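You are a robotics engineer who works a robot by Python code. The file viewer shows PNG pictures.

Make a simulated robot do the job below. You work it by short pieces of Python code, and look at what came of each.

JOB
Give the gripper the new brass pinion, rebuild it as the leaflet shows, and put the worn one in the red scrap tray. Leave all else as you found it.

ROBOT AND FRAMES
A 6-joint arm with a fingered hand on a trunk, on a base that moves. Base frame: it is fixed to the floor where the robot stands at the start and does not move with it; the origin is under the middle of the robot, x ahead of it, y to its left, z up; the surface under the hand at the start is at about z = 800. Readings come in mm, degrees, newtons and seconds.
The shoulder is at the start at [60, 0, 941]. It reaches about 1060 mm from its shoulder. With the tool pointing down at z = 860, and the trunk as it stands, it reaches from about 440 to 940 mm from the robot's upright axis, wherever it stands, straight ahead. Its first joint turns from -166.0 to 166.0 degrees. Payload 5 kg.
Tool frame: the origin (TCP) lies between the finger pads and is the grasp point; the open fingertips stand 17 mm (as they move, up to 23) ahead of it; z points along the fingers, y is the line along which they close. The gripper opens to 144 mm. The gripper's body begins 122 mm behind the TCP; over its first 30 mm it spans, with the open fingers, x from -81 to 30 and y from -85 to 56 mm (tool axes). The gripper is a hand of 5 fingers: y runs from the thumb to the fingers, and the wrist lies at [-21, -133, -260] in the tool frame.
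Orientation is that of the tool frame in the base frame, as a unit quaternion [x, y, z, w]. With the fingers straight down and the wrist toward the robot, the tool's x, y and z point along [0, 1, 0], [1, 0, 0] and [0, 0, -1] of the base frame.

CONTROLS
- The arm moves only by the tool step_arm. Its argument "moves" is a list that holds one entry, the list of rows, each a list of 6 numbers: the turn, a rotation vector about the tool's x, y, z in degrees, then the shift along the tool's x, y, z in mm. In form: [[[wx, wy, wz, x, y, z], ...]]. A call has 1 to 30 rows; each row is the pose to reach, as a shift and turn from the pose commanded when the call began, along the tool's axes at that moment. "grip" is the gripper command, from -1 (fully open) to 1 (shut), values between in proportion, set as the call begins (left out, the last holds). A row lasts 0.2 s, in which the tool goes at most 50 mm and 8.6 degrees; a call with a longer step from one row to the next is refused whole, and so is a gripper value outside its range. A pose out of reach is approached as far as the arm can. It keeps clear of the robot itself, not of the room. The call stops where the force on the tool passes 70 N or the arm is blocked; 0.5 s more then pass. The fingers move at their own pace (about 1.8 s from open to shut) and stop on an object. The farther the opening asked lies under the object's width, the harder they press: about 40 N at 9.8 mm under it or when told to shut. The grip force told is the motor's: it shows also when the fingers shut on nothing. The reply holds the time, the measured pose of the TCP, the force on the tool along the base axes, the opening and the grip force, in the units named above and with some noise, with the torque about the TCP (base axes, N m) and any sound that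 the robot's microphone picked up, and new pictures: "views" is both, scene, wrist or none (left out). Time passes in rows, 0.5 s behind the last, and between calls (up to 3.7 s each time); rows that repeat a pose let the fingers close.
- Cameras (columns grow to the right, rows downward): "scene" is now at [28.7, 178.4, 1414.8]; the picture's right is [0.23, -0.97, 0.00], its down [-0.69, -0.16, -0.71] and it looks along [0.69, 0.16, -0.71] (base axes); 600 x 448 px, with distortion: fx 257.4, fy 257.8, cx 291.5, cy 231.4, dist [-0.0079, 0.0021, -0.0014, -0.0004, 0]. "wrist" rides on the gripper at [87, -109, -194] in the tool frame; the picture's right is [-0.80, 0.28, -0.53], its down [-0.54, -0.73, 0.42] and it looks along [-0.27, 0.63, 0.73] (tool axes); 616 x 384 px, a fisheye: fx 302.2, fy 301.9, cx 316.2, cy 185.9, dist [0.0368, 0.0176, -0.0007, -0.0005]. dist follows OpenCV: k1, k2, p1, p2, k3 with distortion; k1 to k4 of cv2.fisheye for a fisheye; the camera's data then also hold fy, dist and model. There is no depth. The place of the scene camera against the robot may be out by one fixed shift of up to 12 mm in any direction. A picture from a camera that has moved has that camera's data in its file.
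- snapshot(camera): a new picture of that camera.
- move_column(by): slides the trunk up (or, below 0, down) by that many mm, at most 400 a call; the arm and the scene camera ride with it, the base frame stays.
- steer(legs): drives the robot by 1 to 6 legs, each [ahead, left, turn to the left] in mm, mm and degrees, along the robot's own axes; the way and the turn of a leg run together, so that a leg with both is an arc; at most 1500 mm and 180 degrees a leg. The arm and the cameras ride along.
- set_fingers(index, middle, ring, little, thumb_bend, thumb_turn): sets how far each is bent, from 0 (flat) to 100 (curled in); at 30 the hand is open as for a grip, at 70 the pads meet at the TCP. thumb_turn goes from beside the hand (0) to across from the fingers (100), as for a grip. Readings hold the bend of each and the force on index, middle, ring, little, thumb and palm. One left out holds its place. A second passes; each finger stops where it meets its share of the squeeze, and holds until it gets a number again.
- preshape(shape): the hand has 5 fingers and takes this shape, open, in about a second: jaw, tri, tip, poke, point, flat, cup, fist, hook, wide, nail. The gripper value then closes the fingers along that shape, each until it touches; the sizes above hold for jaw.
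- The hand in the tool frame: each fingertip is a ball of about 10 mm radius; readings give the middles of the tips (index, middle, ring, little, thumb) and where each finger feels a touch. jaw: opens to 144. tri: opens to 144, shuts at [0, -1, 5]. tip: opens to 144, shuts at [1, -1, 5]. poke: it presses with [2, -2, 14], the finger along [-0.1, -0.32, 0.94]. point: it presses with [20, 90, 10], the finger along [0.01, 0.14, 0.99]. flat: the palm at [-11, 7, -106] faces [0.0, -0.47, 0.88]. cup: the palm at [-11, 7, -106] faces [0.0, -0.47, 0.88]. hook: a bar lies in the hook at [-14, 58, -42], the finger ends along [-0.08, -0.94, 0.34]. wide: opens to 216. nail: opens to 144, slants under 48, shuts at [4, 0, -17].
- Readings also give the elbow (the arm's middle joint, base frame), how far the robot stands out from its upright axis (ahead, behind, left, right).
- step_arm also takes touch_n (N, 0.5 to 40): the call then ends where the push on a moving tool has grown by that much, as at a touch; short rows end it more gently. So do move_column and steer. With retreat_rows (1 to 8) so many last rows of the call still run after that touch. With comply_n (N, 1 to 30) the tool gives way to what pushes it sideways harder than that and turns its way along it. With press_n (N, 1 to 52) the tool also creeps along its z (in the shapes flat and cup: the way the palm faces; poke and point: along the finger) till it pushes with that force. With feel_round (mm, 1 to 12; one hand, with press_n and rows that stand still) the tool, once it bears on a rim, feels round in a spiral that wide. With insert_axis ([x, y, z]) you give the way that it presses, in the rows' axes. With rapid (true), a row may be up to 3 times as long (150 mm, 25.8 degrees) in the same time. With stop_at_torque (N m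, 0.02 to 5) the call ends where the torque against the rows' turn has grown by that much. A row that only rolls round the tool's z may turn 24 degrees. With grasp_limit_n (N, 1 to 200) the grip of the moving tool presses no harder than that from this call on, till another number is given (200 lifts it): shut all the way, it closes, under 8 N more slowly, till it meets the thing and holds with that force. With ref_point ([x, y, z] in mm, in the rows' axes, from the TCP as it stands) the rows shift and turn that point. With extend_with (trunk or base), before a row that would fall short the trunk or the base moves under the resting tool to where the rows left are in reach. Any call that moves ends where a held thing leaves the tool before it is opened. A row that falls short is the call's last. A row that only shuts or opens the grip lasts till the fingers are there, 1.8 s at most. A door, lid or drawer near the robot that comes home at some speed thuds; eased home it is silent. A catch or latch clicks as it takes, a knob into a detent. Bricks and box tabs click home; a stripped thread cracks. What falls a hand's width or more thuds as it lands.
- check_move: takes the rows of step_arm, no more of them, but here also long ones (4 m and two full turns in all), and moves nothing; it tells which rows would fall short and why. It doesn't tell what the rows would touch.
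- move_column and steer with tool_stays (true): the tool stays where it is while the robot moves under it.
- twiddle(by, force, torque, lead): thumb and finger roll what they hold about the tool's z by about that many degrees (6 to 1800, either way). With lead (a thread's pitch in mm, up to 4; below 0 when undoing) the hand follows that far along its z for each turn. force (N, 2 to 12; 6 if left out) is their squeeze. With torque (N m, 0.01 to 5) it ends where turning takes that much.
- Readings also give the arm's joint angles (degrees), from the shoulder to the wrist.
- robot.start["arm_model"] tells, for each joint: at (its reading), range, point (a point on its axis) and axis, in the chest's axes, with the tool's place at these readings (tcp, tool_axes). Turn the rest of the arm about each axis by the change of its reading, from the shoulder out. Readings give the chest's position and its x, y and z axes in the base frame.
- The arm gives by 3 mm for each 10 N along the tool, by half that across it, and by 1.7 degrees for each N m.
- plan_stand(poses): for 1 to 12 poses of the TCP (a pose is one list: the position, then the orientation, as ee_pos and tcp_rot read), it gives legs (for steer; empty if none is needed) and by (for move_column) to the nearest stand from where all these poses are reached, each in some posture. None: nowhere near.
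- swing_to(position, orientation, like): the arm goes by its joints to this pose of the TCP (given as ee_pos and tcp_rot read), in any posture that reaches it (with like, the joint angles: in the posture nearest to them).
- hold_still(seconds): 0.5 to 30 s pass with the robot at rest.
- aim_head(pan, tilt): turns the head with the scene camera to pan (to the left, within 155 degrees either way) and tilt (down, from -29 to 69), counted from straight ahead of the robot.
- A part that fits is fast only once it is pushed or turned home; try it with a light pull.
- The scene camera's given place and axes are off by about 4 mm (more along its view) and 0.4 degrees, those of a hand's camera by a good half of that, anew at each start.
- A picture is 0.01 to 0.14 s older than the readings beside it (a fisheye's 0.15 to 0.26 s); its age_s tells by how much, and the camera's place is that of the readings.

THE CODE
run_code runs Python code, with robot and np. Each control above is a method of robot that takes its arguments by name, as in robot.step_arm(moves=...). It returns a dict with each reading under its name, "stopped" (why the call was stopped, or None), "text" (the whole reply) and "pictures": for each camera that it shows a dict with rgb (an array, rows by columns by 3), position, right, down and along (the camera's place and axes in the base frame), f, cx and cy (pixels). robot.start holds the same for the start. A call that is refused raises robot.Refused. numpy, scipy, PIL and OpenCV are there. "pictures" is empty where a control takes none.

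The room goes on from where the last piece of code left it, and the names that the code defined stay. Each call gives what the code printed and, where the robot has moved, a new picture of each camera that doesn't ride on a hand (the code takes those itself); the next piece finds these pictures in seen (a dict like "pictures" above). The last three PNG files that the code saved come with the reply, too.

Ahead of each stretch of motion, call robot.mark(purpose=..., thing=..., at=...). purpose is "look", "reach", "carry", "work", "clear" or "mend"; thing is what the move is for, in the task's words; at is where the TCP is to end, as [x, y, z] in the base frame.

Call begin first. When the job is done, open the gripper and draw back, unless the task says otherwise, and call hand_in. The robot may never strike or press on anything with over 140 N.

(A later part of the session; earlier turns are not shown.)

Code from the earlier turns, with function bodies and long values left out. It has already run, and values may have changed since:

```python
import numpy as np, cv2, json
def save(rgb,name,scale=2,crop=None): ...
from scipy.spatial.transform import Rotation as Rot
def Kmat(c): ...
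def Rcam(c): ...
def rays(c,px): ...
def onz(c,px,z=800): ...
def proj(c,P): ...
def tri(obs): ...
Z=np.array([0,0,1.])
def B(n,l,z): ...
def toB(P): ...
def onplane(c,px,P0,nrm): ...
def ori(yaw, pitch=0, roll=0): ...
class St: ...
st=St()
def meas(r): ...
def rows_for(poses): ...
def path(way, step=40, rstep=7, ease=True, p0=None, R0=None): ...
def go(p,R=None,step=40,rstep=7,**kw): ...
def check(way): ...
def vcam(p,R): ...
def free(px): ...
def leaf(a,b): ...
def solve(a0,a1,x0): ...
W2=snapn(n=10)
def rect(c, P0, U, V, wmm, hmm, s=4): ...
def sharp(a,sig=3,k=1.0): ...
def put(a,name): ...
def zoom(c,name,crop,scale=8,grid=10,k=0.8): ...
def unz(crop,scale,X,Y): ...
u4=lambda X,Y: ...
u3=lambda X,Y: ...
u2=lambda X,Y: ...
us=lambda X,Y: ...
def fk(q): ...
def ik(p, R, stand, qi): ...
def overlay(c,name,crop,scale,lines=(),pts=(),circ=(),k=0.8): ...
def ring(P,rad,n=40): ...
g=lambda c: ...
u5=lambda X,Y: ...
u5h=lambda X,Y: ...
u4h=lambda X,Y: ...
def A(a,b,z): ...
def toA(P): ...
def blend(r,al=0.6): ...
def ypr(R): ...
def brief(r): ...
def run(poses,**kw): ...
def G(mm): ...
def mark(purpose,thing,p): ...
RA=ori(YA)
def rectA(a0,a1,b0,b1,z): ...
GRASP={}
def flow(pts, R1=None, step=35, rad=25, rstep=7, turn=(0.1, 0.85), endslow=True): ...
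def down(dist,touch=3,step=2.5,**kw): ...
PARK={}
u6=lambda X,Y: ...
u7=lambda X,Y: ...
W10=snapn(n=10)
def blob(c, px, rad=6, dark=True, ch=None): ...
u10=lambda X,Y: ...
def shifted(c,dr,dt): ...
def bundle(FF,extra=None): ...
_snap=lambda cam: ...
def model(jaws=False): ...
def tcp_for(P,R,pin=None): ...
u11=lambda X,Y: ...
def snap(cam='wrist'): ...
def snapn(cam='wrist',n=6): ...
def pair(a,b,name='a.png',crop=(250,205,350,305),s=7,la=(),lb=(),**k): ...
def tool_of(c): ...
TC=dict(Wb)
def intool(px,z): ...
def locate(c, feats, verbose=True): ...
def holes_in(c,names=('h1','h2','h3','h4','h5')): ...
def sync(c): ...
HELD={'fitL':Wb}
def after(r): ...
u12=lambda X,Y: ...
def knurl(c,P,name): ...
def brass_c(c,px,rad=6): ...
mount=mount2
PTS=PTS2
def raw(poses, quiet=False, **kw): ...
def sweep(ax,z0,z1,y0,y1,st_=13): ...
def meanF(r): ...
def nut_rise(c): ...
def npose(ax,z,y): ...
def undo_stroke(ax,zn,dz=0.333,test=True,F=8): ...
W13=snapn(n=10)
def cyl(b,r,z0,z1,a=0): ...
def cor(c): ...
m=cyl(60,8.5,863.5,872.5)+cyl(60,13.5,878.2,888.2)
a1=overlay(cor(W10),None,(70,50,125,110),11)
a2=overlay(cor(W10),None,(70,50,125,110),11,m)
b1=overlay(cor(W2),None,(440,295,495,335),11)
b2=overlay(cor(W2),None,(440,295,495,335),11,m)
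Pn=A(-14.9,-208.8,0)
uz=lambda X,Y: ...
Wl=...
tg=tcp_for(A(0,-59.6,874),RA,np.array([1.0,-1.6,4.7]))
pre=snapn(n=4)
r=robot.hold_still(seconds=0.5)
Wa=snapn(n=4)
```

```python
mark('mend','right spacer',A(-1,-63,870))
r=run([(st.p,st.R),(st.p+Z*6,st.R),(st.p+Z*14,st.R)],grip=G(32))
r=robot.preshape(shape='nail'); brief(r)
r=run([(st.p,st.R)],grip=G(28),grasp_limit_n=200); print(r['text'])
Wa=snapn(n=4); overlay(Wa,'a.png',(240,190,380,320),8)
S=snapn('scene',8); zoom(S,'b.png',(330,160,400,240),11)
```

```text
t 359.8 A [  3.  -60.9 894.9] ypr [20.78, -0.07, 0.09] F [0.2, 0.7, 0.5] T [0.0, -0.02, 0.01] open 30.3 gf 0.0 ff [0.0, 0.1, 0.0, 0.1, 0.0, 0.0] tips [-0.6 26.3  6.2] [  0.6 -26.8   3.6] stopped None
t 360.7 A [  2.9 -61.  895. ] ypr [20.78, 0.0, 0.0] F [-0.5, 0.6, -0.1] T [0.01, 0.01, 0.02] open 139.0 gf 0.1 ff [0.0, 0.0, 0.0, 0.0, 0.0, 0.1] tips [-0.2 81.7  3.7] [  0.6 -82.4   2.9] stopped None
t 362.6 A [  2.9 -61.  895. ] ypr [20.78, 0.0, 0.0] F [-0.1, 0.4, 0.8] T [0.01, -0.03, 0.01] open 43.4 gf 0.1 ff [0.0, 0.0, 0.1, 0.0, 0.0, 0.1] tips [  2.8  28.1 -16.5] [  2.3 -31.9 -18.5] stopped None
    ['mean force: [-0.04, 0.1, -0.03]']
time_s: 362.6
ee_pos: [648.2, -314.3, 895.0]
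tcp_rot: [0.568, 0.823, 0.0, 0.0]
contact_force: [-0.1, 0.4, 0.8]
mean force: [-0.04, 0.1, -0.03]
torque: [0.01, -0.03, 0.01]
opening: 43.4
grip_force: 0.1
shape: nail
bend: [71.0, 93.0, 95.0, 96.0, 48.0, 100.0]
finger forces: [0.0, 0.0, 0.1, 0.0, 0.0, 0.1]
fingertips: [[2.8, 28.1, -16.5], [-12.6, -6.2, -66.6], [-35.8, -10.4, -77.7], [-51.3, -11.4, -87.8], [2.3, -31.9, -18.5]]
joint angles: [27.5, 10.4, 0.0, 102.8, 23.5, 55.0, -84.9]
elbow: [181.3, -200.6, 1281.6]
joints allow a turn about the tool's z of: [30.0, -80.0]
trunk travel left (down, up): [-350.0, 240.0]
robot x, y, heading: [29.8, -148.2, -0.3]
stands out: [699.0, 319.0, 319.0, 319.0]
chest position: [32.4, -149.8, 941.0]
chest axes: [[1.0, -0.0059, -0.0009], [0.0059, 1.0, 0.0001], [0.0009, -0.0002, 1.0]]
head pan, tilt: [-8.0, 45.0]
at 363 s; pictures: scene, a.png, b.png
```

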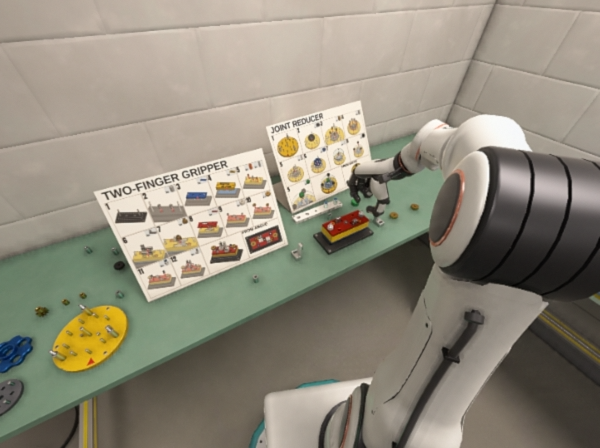

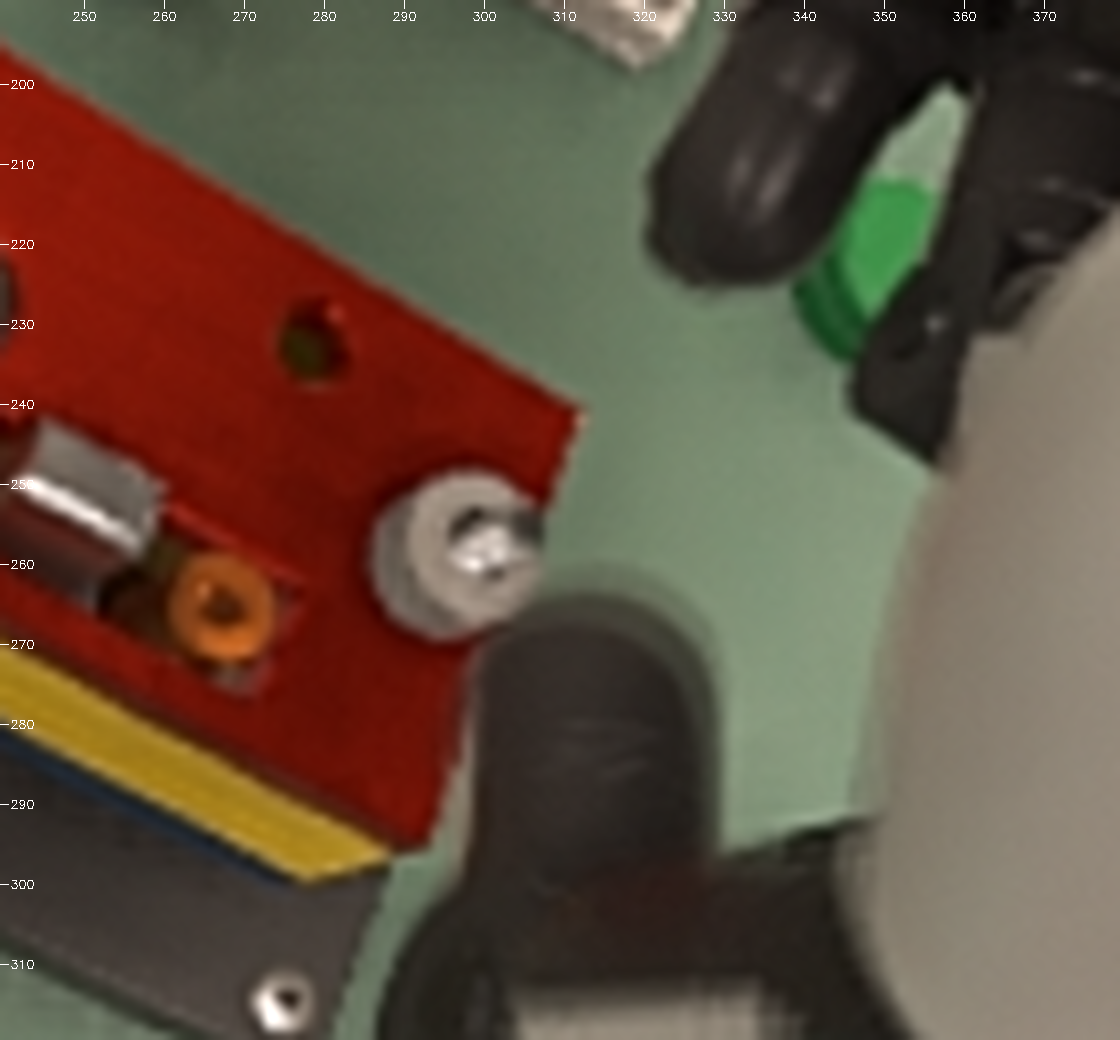

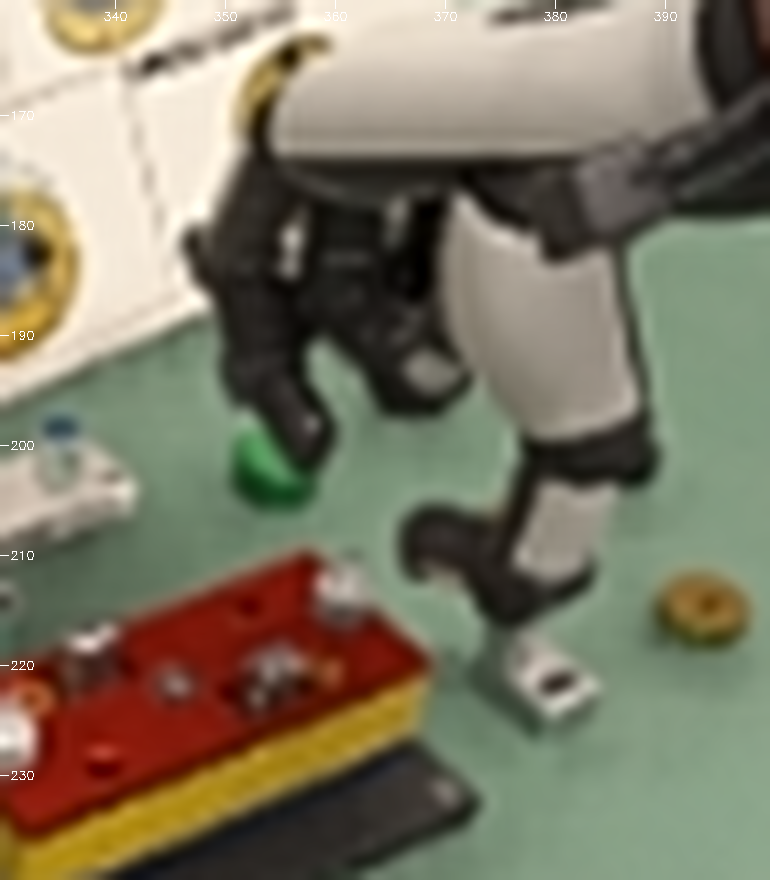

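```python
r=robot.hold_still(seconds=0.5); brief(r); print(r['fingertips'],r['bend'])
Wa=snapn(n=6); p_,R_=tool_of(Wa); T=p_+np.array(r['fingertips'])@R_.T
overlay(Wa,'a.png',(240,180,380,340),7,circ=[(T[0],10),(T[4],10)])
```

```text
t 363.4 A [  2.9 -61.  895. ] ypr [20.78, 0.0, 0.0] F [-0.3, 0.3, 0.2] T [0.01, 0.03, -0.01] open 22.8 gf 0.2 ff [0.0, 0.0, 0.1, 0.0, 0.1, 0.0] tips [  5.1  15.2 -19.7] [  3.3 -18.3 -20.9] stopped None
    ['mean force: [0.09, -0.24, -0.07]']
[[5.1, 15.2, -19.7], [-11.1, -5.0, -69.3], [-34.4, -10.8, -80.5], [-50.4, -12.0, -89.0], [3.3, -18.3, -20.9]] [74.0, 94.0, 96.0, 97.0, 52.0, 100.0]
at 363 s; pictures: scene, a.png
```

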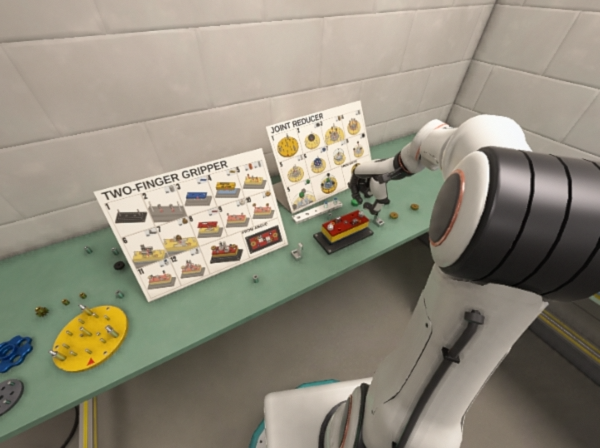

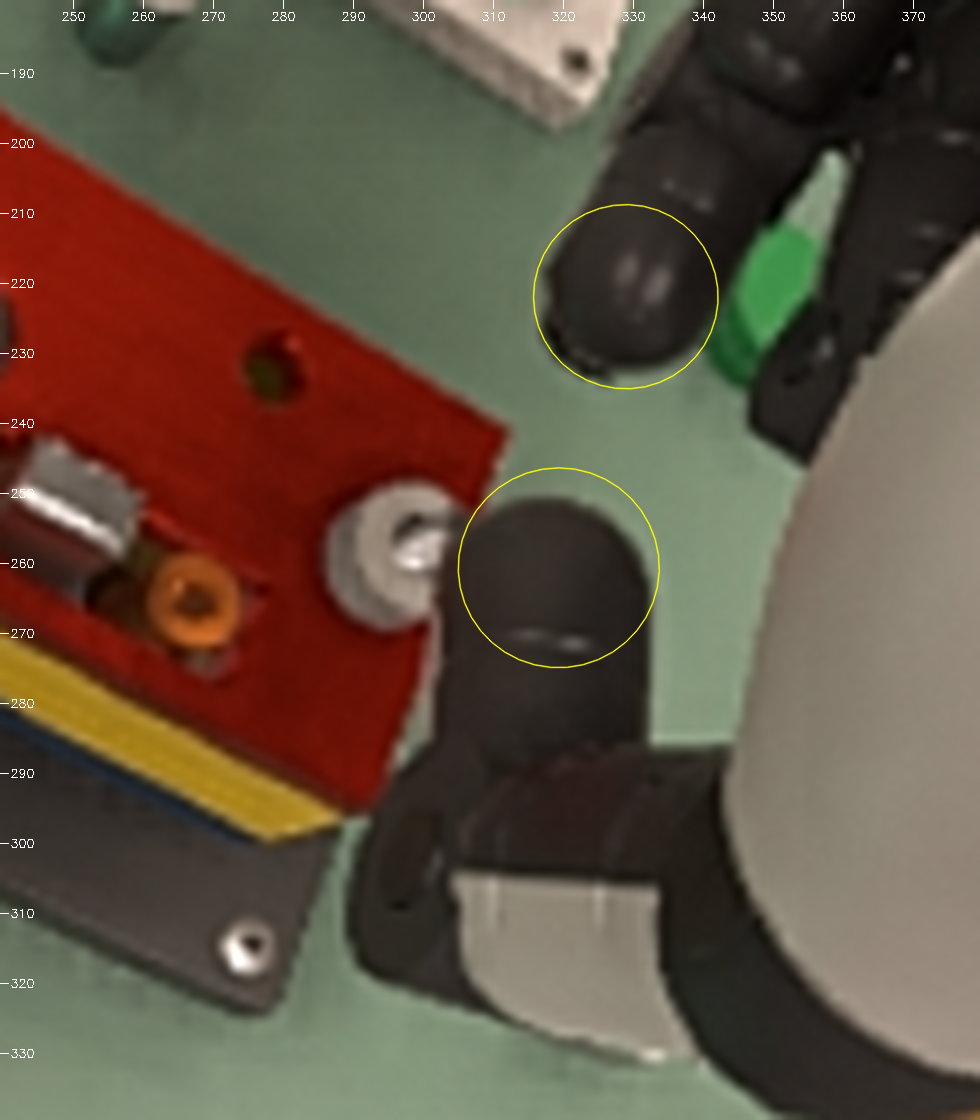

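```python
uz=lambda X,Y:unz((240,180),7,X,Y)
Wl=locate(Wa,[(PTS['bufR'],uz(194,601)),(PTS['scrFR'],uz(247,947)),(PTS['covFR'],uz(366,815)),(PTS['covBR'],uz(510,428)),(PTS['hs2'],uz(575,62))])
sync(Wl)
NAIL=np.array([4.0,-1.5,-9.0])
tg=tcp_for(A(0,-59.6,863.5),RA,NAIL); print(toA(tg))
mark('reach','right spacer',tg)
r=run(path([(tg+Z*16,RA)],step=10),grip=G(35))
Wa=snapn(n=3)
r=run([(tg+Z*d,RA) for d in (12,8.5,6,4,2,0,-2,-4,-6)],touch_n=2.5)
Wb=snapn(n=3); pair(Wa,Wb,crop=(260,195,360,305))
```

```text
locate [0.08, -0.03, -0.02, -0.15, -0.94, -0.06] res [[-0.5, 0.4], [-0.3, 0.2], [1.1, -0.9], [0.0, -0.1], [0.1, -0.0]] tcp moves [0.5 1.1 0.4] tcp A [  3.4 -60.6 895.4]
[  1.5 -63.6 854.5]
t 364.6 A [  0.5 -63.4 869.3] ypr [20.78, 0.03, 0.16] F [0.4, -0.5, -0.7] T [0.01, 0.02, 0.0] open 32.7 gf 0.0 ff [0.0, 0.0, 0.0, 0.0, 0.1, 0.1] tips [  3.2  28.1 -15.7] [  3.1 -28.8 -18.6] stopped None
t 366.5 A [  1.3 -64.4 858.8] ypr [20.78, 0.07, -0.09] F [0.3, 0.0, 1.4] T [0.04, -0.05, -0.02] open 35.4 gf 0.0 ff [1.8, 0.0, 0.0, 0.0, 0.0, 0.0] tips [  3.2  28.1 -15.7] [  3.1 -28.8 -18.6] stopped stopped in row 7: the force on the tool changed by as much as was asked; the commanded pose now lies on the row's line, as far along as the tool got
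    ['touch: [[8.1, 22.6, -4.9], -, -, -, -]', "stopped in row 7: the force on the tool changed by as much as was asked; the commanded pose now lies on the row's line, as far along as the tool got"]
at 367 s; pictures: scene, a.png
```

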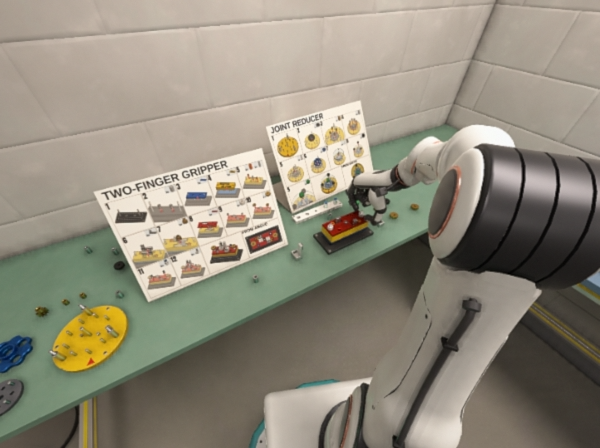

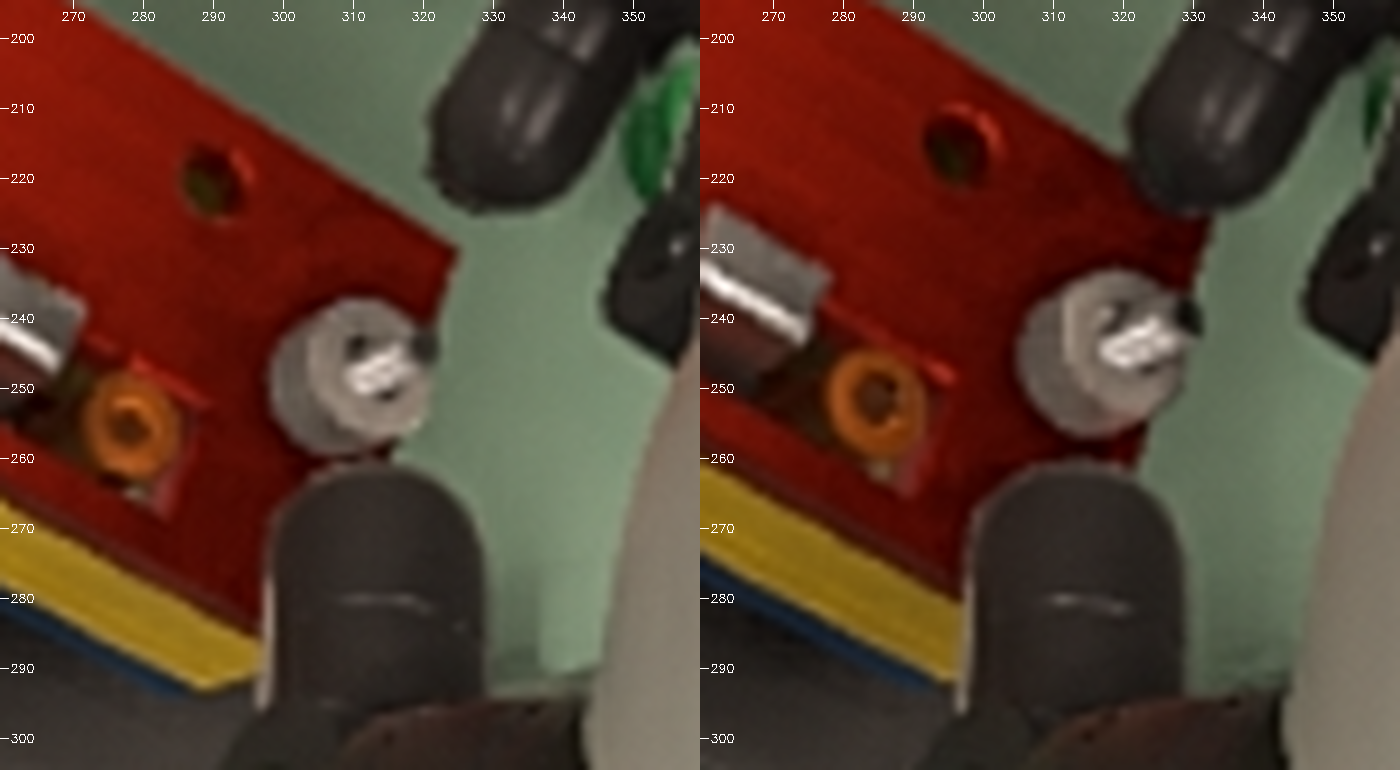

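```python
pre=Wb
r=run([(st.p,st.R)]*10,grip=1,grasp_limit_n=5,press_n=3)
Wa=snapn(n=4); pair(pre,Wa,crop=(260,195,360,305)); print(r['text'])
```

```text
t 369.9 A [  1.7 -64.4 857.7] ypr [20.78, 0.0, 0.0] F [1.0, 0.3, 3.0] T [0.02, 0.03, 0.03] open 8.7 gf 4.2 ff [6.2, 0.0, 0.0, 0.1, 3.4, 0.0] tips [  4.7  12.3 -16.8] [  3.  -17.4 -17.4] stopped None
    ['mean force: [0.86, 0.04, 2.42]', 'touch: [[3.6, 5.9, -7.1], -, -, -, [2.1, -9.3, -8.6]]']
time_s: 369.9
ee_pos: [648.3, -317.9, 857.7]
tcp_rot: [0.568, 0.823, 0.0, 0.0]
contact_force: [1.0, 0.3, 3.0]
mean force: [0.86, 0.04, 2.42]
torque: [0.02, 0.03, 0.03]
opening: 8.7
grip_force: 4.2
shape: nail
bend: [74.0, 100.0, 100.0, 100.0, 52.0, 100.0]
finger forces: [6.2, 0.0, 0.0, 0.1, 3.4, 0.0]
fingertips: [[4.7, 12.3, -16.8], [-11.9, -4.0, -80.5], [-36.0, -7.1, -91.0], [-52.5, -8.9, -98.3], [3.0, -17.4, -17.4]]
touch: [[3.6, 5.9, -7.1], -, -, -, [2.1, -9.3, -8.6]]
joint angles: [27.9, 12.8, 0.0, 105.3, 28.0, 50.7, -88.4]
elbow: [195.4, -206.3, 1275.4]
joints allow a turn about the tool's z of: [20.0, -80.0]
trunk travel left (down, up): [-350.0, 240.0]
robot x, y, heading: [29.8, -148.2, -0.3]
stands out: [687.0, 319.0, 319.0, 319.0]
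chest position: [32.3, -149.8, 940.9]
chest axes: [[1.0, -0.0059, -0.0009], [0.0059, 1.0, 0.0001], [0.0009, -0.0001, 1.0]]
head pan, tilt: [-8.0, 45.0]
at 370 s; pictures: scene, a.png
```

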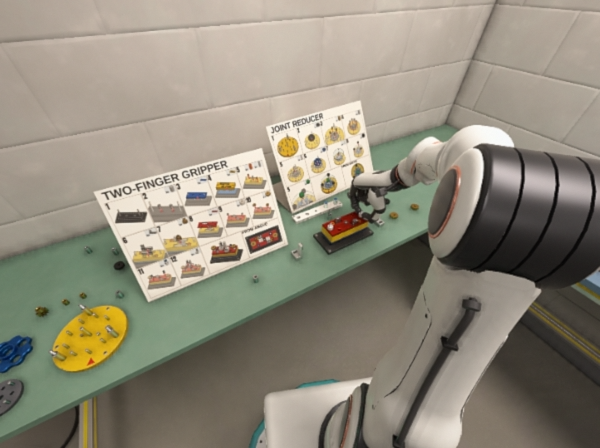

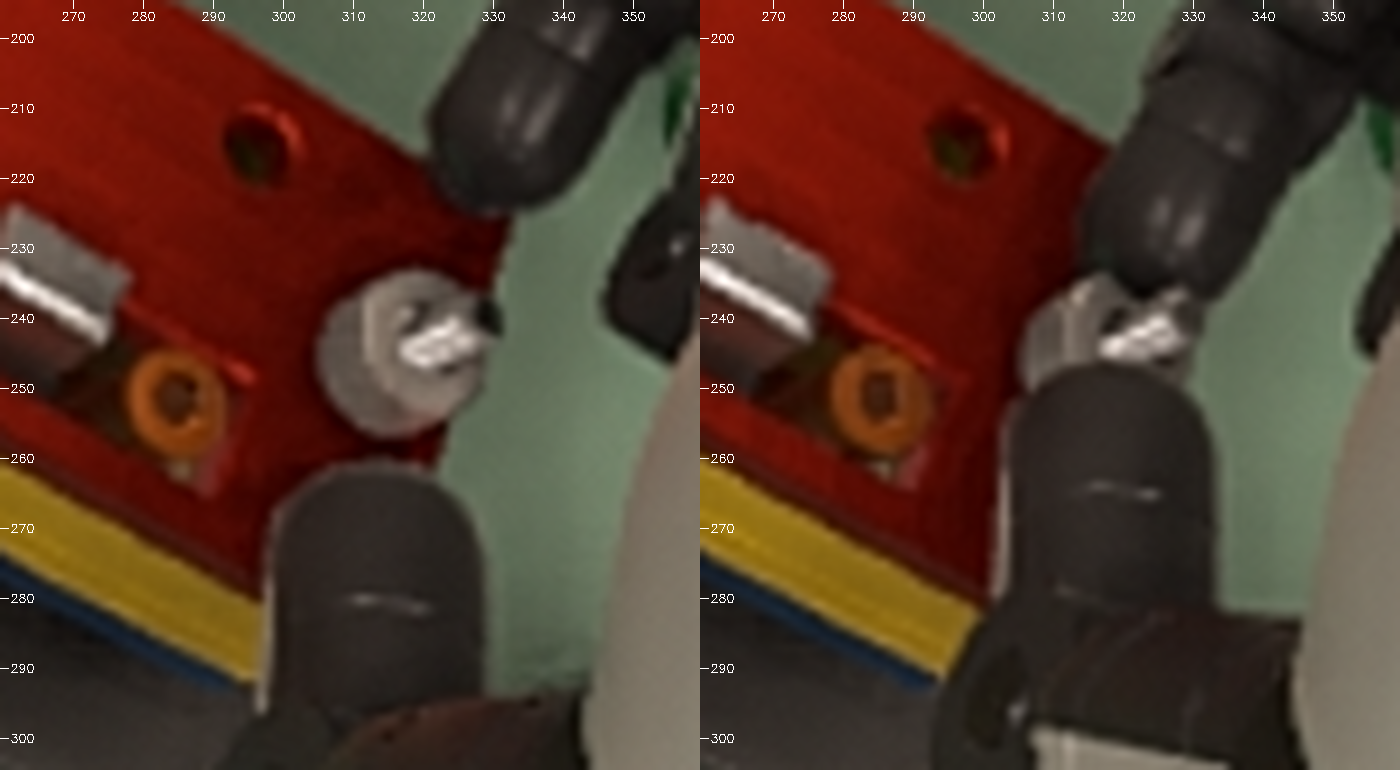

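```python
GRASP['spR']=dict(pose=meas(r),img=Wa,pre=pre,r=r)
mark('carry','right spacer',A(-72,-185,796))
p0=st.p.copy()
r=run([(p0+Z*d,RA) for d in (2,5,9,14,19,24,30)],touch_n=8)
Wb=snapn(n=4); HELD['spR']=Wb; pair(Wa,Wb,crop=(270,200,360,290),s=8)
```

```text
t 371.8 A [  1.6 -63.9 885.1] ypr [20.78, 0.0, 0.0] F [1.3, -0.2, 0.1] T [-0.01, 0.01, 0.0] open 6.8 gf 3.1 ff [3.4, 0.0, 0.0, 0.0, 3.4, 0.0] tips [  5.8  11.1 -15.9] [  3.  -17.4 -17.4] stopped None
    ['touch: [[1.1, 6.1, -6.7], -, -, -, [3.7, -9.7, -8.5]]']
at 372 s; pictures: scene, a.png
```

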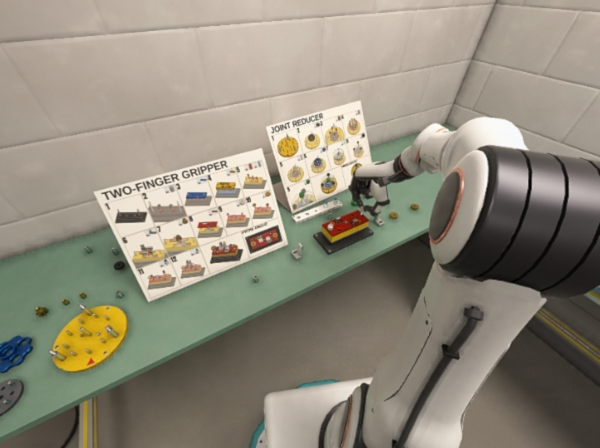

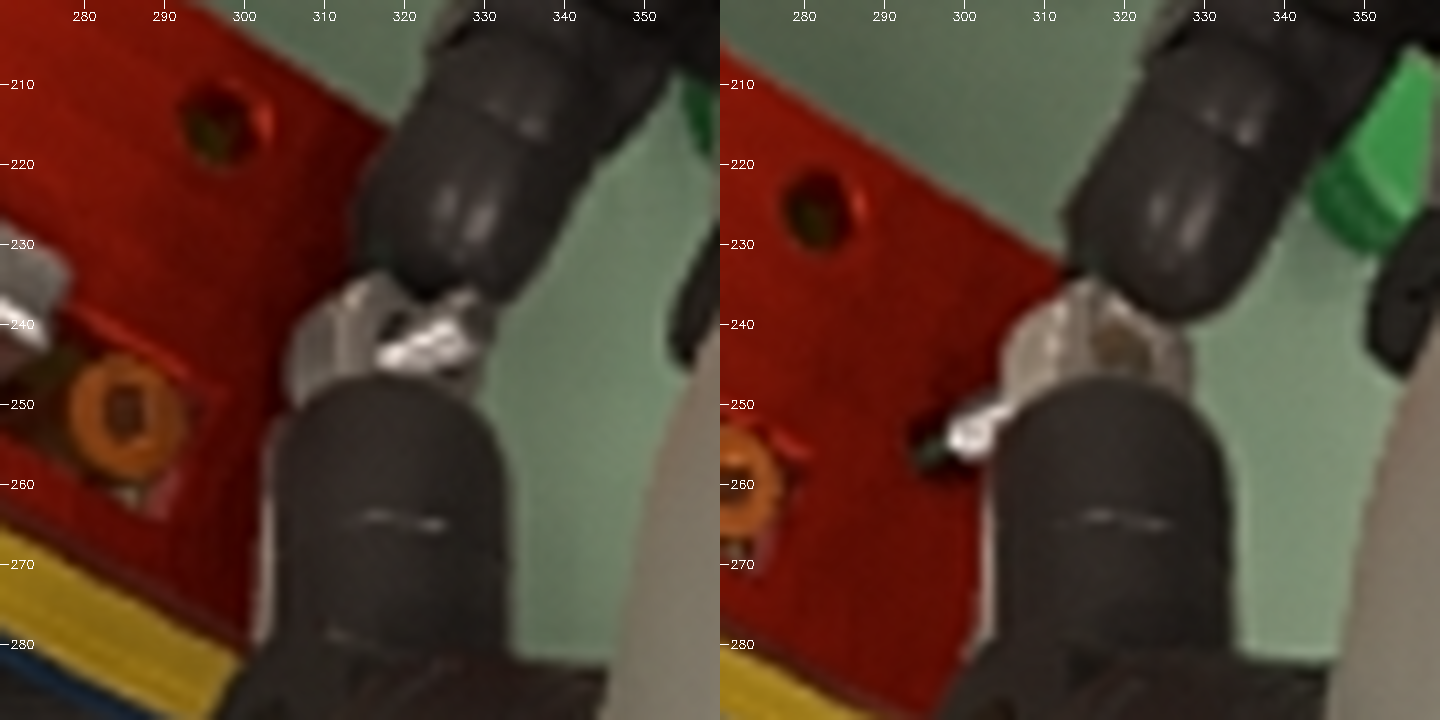

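```python
r=run(flow([A(-8,-72,895),A(-72,-185,885),A(-72,-185,805)],RA,rad=30))
r=down(14,touch=2,step=2)
Wa=snapn(n=3); PARK['spR']=dict(pose=meas(r),img=Wa)
mark('clear','right spacer',st.p+Z*30)
r=run([(st.p+Z*1.5,st.R),(st.p+Z*2.5,st.R),(st.p+Z*3,st.R),(st.p+Z*3,st.R)],grip=G(35))
Wb=snapn(n=4); PARK['spR']['free']=Wb; pair(Wa,Wb,crop=(270,200,360,290),s=8)
```

```text
t 374.1 A [ -69.6 -183.1  804.4] ypr [21.35, 0.35, 0.1] F [-0.4, 1.0, -0.1] T [-0.04, 0.04, 0.02] open 5.3 gf 3.4 ff [2.9, 0.1, 0.1, 0.0, 2.9, 0.0] tips [  5.5  12.5 -14.7] [  3.4 -17.3 -17. ] stopped None
    ['touch: [[1.8, 6.4, -7.2], -, -, -, [1.2, -9.2, -8.1]]']
t 375.9 A [ -72.2 -183.8  795.8] ypr [21.35, 0.35, 0.1] F [0.0, -0.1, 0.0] T [0.0, -0.02, 0.03] open 5.3 gf 3.3 ff [3.5, 0.0, 0.0, 0.0, 3.0, 0.1] tips [  5.5  12.5 -14.7] [  3.4 -17.3 -17. ] stopped stopped in row 7: the force on the tool changed by as much as was asked; the commanded pose now lies on the row's line, as far along as the tool got
    ['touch: [[2.5, 5.4, -7.4], -, -, -, [0.8, -8.8, -8.1]]', "stopped in row 7: the force on the tool changed by as much as was asked; the commanded pose now lies on the row's line, as far along as the tool got"]
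t 377.1 A [ -72.3 -186.7  796.5] ypr [21.35, 0.35, 0.1] F [-0.5, 0.3, 0.6] T [0.0, 0.0, -0.01] open 31.0 gf 0.2 ff [0.1, 0.0, 0.0, 0.0, 0.0, 0.0] tips [  3.5  28.4 -16. ] [  3.2 -29.2 -16.8] stopped None
at 377 s; pictures: scene, a.png
```

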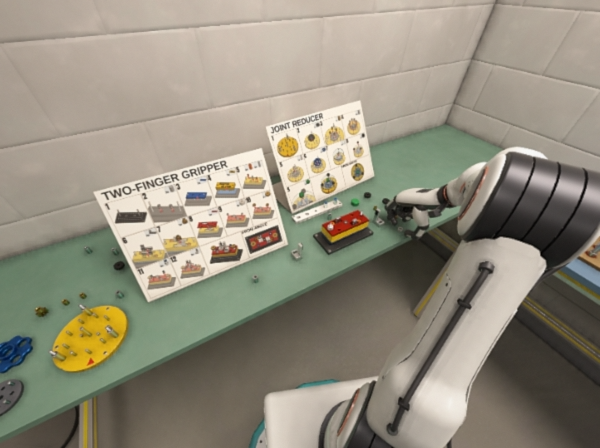

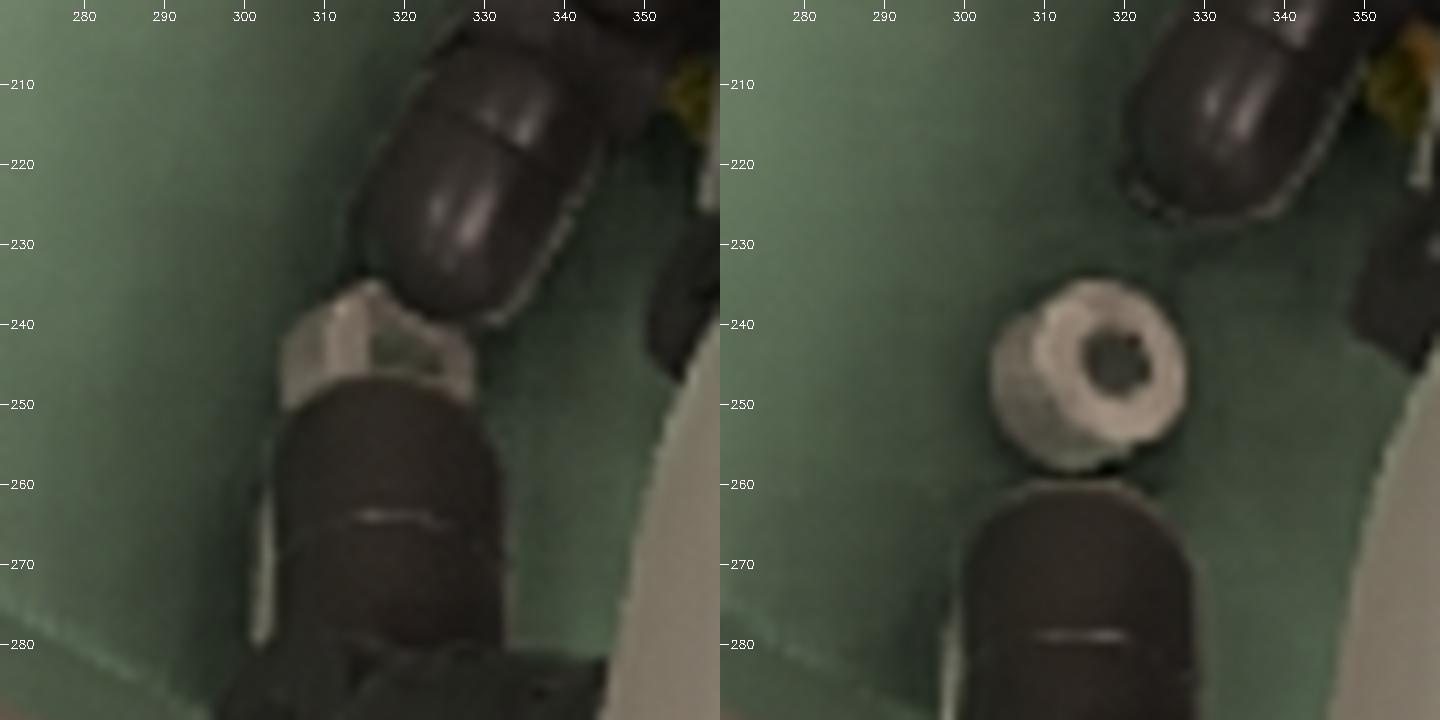

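```python
Rq=Rot.from_quat([0.568,0.823,0,0]).as_matrix(); pq=np.array([648.2,-314.3,895.0])
uzs=lambda X,Y:unz((330,160),11,X,Y)
# head camera offset from the spacer and the nuts
off=np.mean([np.array(uzs(342,588))-proj(S,A(0,-59.6,874))[0],np.array(uzs(176,685))-proj(S,PTS['pin'])[0]],0); print(off)
for nm,xy,x in [('index end',(305,470),4),('middle low',(420,412),-13),('middle low2',(385,405),-13),('middle knuckle',(320,330),-13),('thumb knuckle',(515,622),3),('thumb tip',(430,570),3),('index dip',(228,390),4),('index pip',(190,240),8)]:
    P=onplane(S,np.array(uzs(*xy))-off,pq+Rq@np.array([x,0,0]),Rq[:,0]); print(nm,Rq.T@(P-pq))
for px in [(347,238),(357,246),(352,225)]:
    print(px,[onplane(TC,px,[x,0,0],np.array([1.,0,0])) for x in (-3,-8,-13)])
```

```text
[ 0.4 -0.9]
index end [ 4.  19.7 -7.5]
middle low [-13.   -1.3 -36. ]
middle low2 [-13.   11.6 -29.8]
middle knuckle [-13.   41.9 -36.4]
thumb knuckle [  3.  -64.6 -14.5]
thumb tip [  3.  -32.5  -8.6]
index dip [  4.   56.2 -11.8]
index pip [  8.   78.9 -52. ]
(347, 238) [array([ -3. ,  -1.6, -38.3]), array([ -8. ,   4.4, -29.9]), array([-13. ,  10.4, -21.4])]
(357, 246) [array([ -3. , -13.1, -53. ]), array([ -8. ,  -7.8, -45.4]), array([-13. ,  -2.4, -37.7])]
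(352, 225) [array([ -3. ,   8.8, -40.2]), array([ -8. ,  15.4, -31.9]), array([-13. ,  22. , -23.5])]
at 377 s; pictures: none, as the robot has not moved
```

```python
PSP={'R':onz(Wb,(318.5,244.8),810.5)}; print(toA(PSP['R']))
NAIL=np.array([3.0,-1.5,-5.5])
tg=tcp_for(A(0,59.8,863.5),RA,NAIL)
mark('reach','left spacer',tg)
r=run(flow([np.r_[st.p[:2],895],np.r_[tg[:2],897],tg+Z*22],RA,rad=30))
Wa=snapn(n=5)
overlay(Wa,'a.png',(215,190,365,325),9,cyl(60,8.5,863.5,872.5)+[ring(A(0,60,883),2.5)]+[m for i,m in enumerate(model()) if i in (0,1,6,7,12,13)])
```

```text
[ -74.8 -181.6  810.5]
t 379.9 A [  2.8  58.5 881.4] ypr [20.62, -0.45, 0.25] F [-0.2, 0.2, -0.1] T [0.0, 0.01, 0.01] open 35.2 gf 0.1 ff [0.1, 0.0, 0.0, 0.0, 0.1, 0.1] tips [  3.5  28.4 -16. ] [  3.2 -29.2 -16.8] stopped None
at 380 s; pictures: scene, a.png
```

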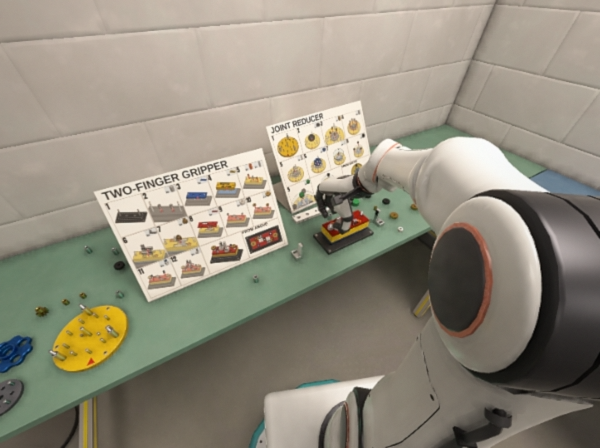

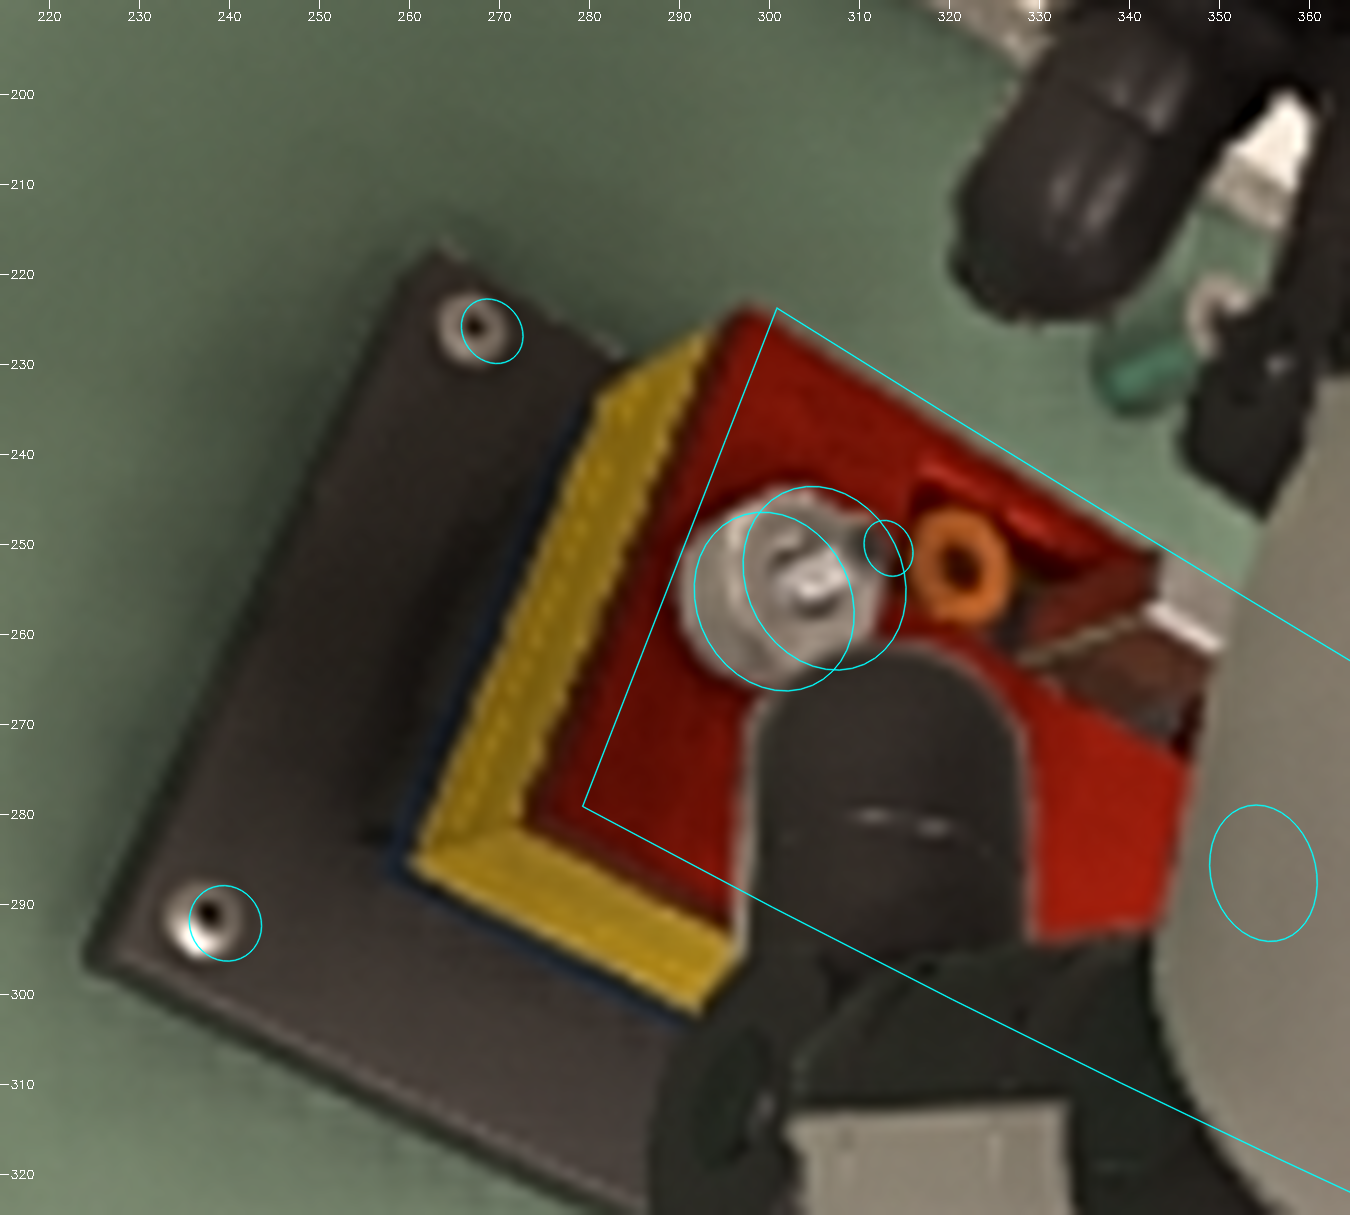

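```python
uz=lambda X,Y:unz((215,190),9,X,Y)
Wl=locate(Wa,[(PTS['scrBL'],uz(474,329)),(PTS['scrFL'],uz(203,918)),(PTS['bufL'],uz(961,568)),(PTS['covBL'],uz(748,305)),(PTS['covFL'],uz(552,808))])
Ps=onz(Wl,uz(805,577),872.5); print(toA(Ps))
sync(Wl)
tg=tcp_for(A(0,60,863.5),RA,NAIL)
r=run([(tg+Z*d,RA) for d in (19,14,10,6.5,4,2,0,-2,-4)],touch_n=2)
pre=snapn(n=3)
r=run([(st.p,st.R)]*9,grip=1,grasp_limit_n=5,press_n=3)
Wa=snapn(n=4); GRASP['spL']=dict(pose=meas(r),img=Wa,pre=pre,r=r); pair(pre,Wa,crop=(270,200,360,290),s=8)
```

```text
locate [-0.01, 0.06, -0.08, 1.95, -0.01, -1.24] res [[-0.4, 0.1], [-0.1, 0.2], [0.1, -0.4], [0.6, -0.3], [-0.0, 0.3]] tcp moves [ 0.4 -1.4  2.1] tcp A [  2.3  57.3 884.2]
[ -0.1  59.5 872.5]
t 381.8 A [  1.8  58.4 857.9] ypr [21.03, 0.29, -0.22] F [0.0, -0.3, 0.7] T [0.0, 0.05, 0.0] open 35.7 gf 0.2 ff [0.4, 0.1, 0.0, 0.0, 0.0, 0.1] tips [  3.5  28.4 -16. ] [  3.2 -29.2 -16.8] stopped stopped in row 7: the force on the tool changed by as much as was asked; the commanded pose now lies on the row's line, as far along as the tool got
    ['touch: [[7.4, 21.7, -4.8], -, -, -, -]', "stopped in row 7: the force on the tool changed by as much as was asked; the commanded pose now lies on the row's line, as far along as the tool got"]
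t 385.5 A [  1.5  58.1 857.4] ypr [21.03, 0.29, -0.22] F [1.1, -1.5, 2.1] T [0.01, 0.03, 0.02] open 9.6 gf 4.9 ff [6.5, 0.1, 0.0, 0.0, 3.7, 0.0] tips [  4.4  12.3 -15.6] [  2.7 -18.9 -17.9] stopped None
    ['mean force: [1.6, -0.29, 3.1]', 'touch: [[5.5, 4.8, -13.2], -, -, -, [4.2, -10.4, -14.9]]']
at 386 s; pictures: scene, a.png
```

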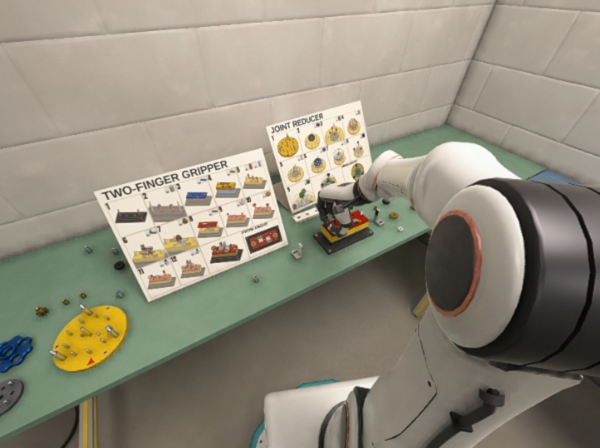

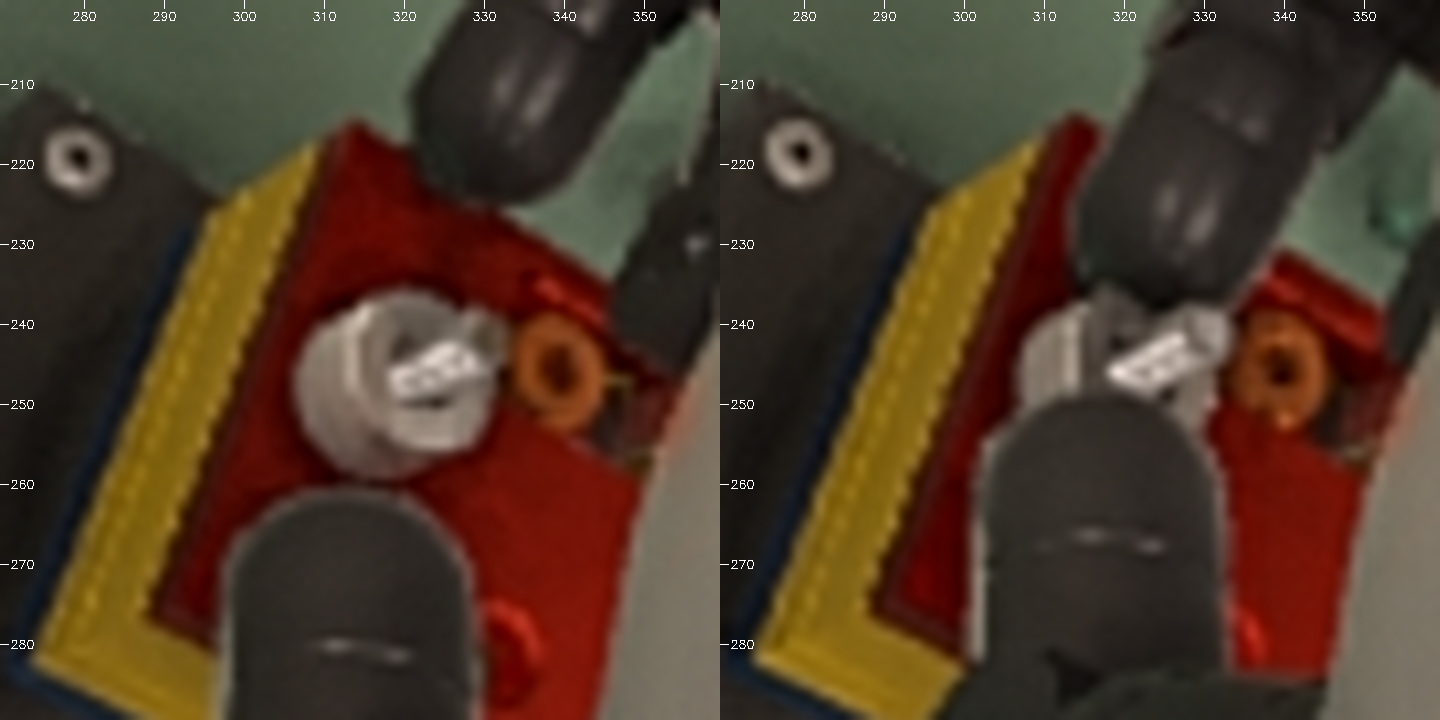

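```python
mark('carry','left spacer',A(-72,-218,796))
p0=st.p.copy()
r=run([(p0+Z*d,RA) for d in (2,5,9,14,19,24,30)],touch_n=8)
Wb=snapn(n=4); HELD['spL']=Wb; pair(Wa,Wb,crop=(270,200,360,290),s=8)
```

```text
t 387.4 A [  2.5  57.9 885.8] ypr [21.03, 0.19, -0.28] F [0.7, -0.4, 0.9] T [0.0, 0.0, 0.01] open 7.0 gf 4.7 ff [3.9, 0.0, 0.0, 0.0, 4.0, 0.0] tips [  5.2  12.8 -16.7] [  2.9 -17.4 -18.4] stopped None
    ['touch: [[0.6, 5.4, -8.4], -, -, -, [1.0, -11.0, -7.6]]']
at 387 s; pictures: scene, a.png
```

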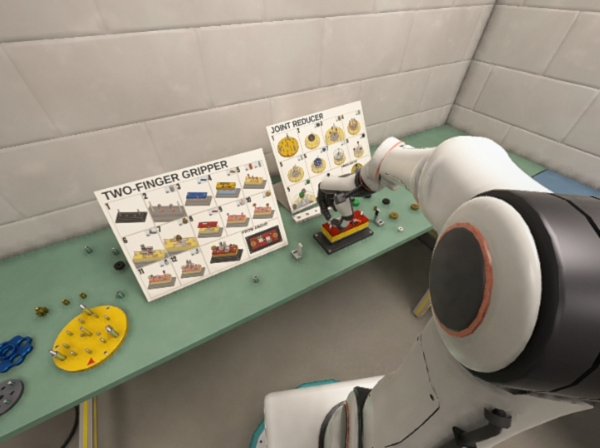

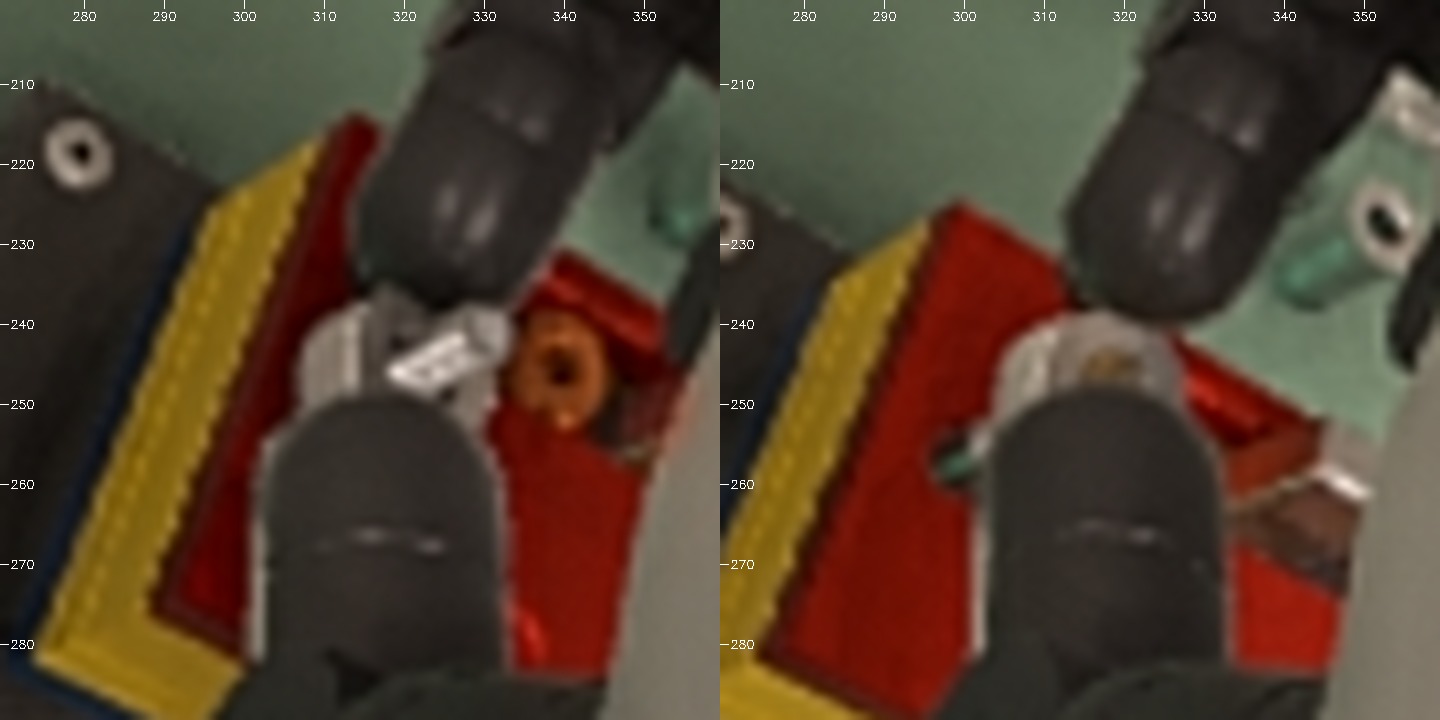

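```python
mark('carry','left spacer',A(-70,-348,799))
r=run(flow([A(-5,55,900),A(-70,-200,895),A(-70,-348,860),A(-70,-348,810)],RA,rad=40))
Wa0=snap()
r=down(18,touch=2,step=2)
Wa=snapn(n=3); PARK['spL']=dict(pose=meas(r),img=Wa)
pair(Wa0,Wa,crop=(270,200,360,290),s=8)
```

```text
t 391.7 A [ -72.6 -347.2  808.3] ypr [20.78, 0.12, 0.22] F [0.4, -0.6, -0.2] T [0.0, 0.02, -0.01] open 7.0 gf 4.9 ff [3.8, 0.1, 0.0, 0.0, 4.1, 0.0] tips [  5.2  12.8 -16.7] [  2.9 -17.4 -18.4] stopped None
    ['touch: [[0.9, 4.6, -7.9], -, -, -, [0.3, -10.5, -7.9]]']
t 393.8 A [ -70.3 -348.1  798.3] ypr [20.78, 0.12, 0.22] F [0.0, 0.7, 0.8] T [-0.01, 0.0, -0.01] open 7.0 gf 5.0 ff [3.7, 0.1, 0.1, 0.0, 4.3, 0.0] tips [  5.2  12.8 -16.7] [  2.9 -17.4 -18.4] stopped stopped in row 8: the force on the tool changed by as much as was asked; the commanded pose now lies on the row's line, as far along as the tool got
    ['touch: [[1.6, 4.5, -9.4], -, -, -, [2.1, -10.9, -9.5]]', "stopped in row 8: the force on the tool changed by as much as was asked; the commanded pose now lies on the row's line, as far along as the tool got"]
at 394 s; pictures: scene, a.png
```

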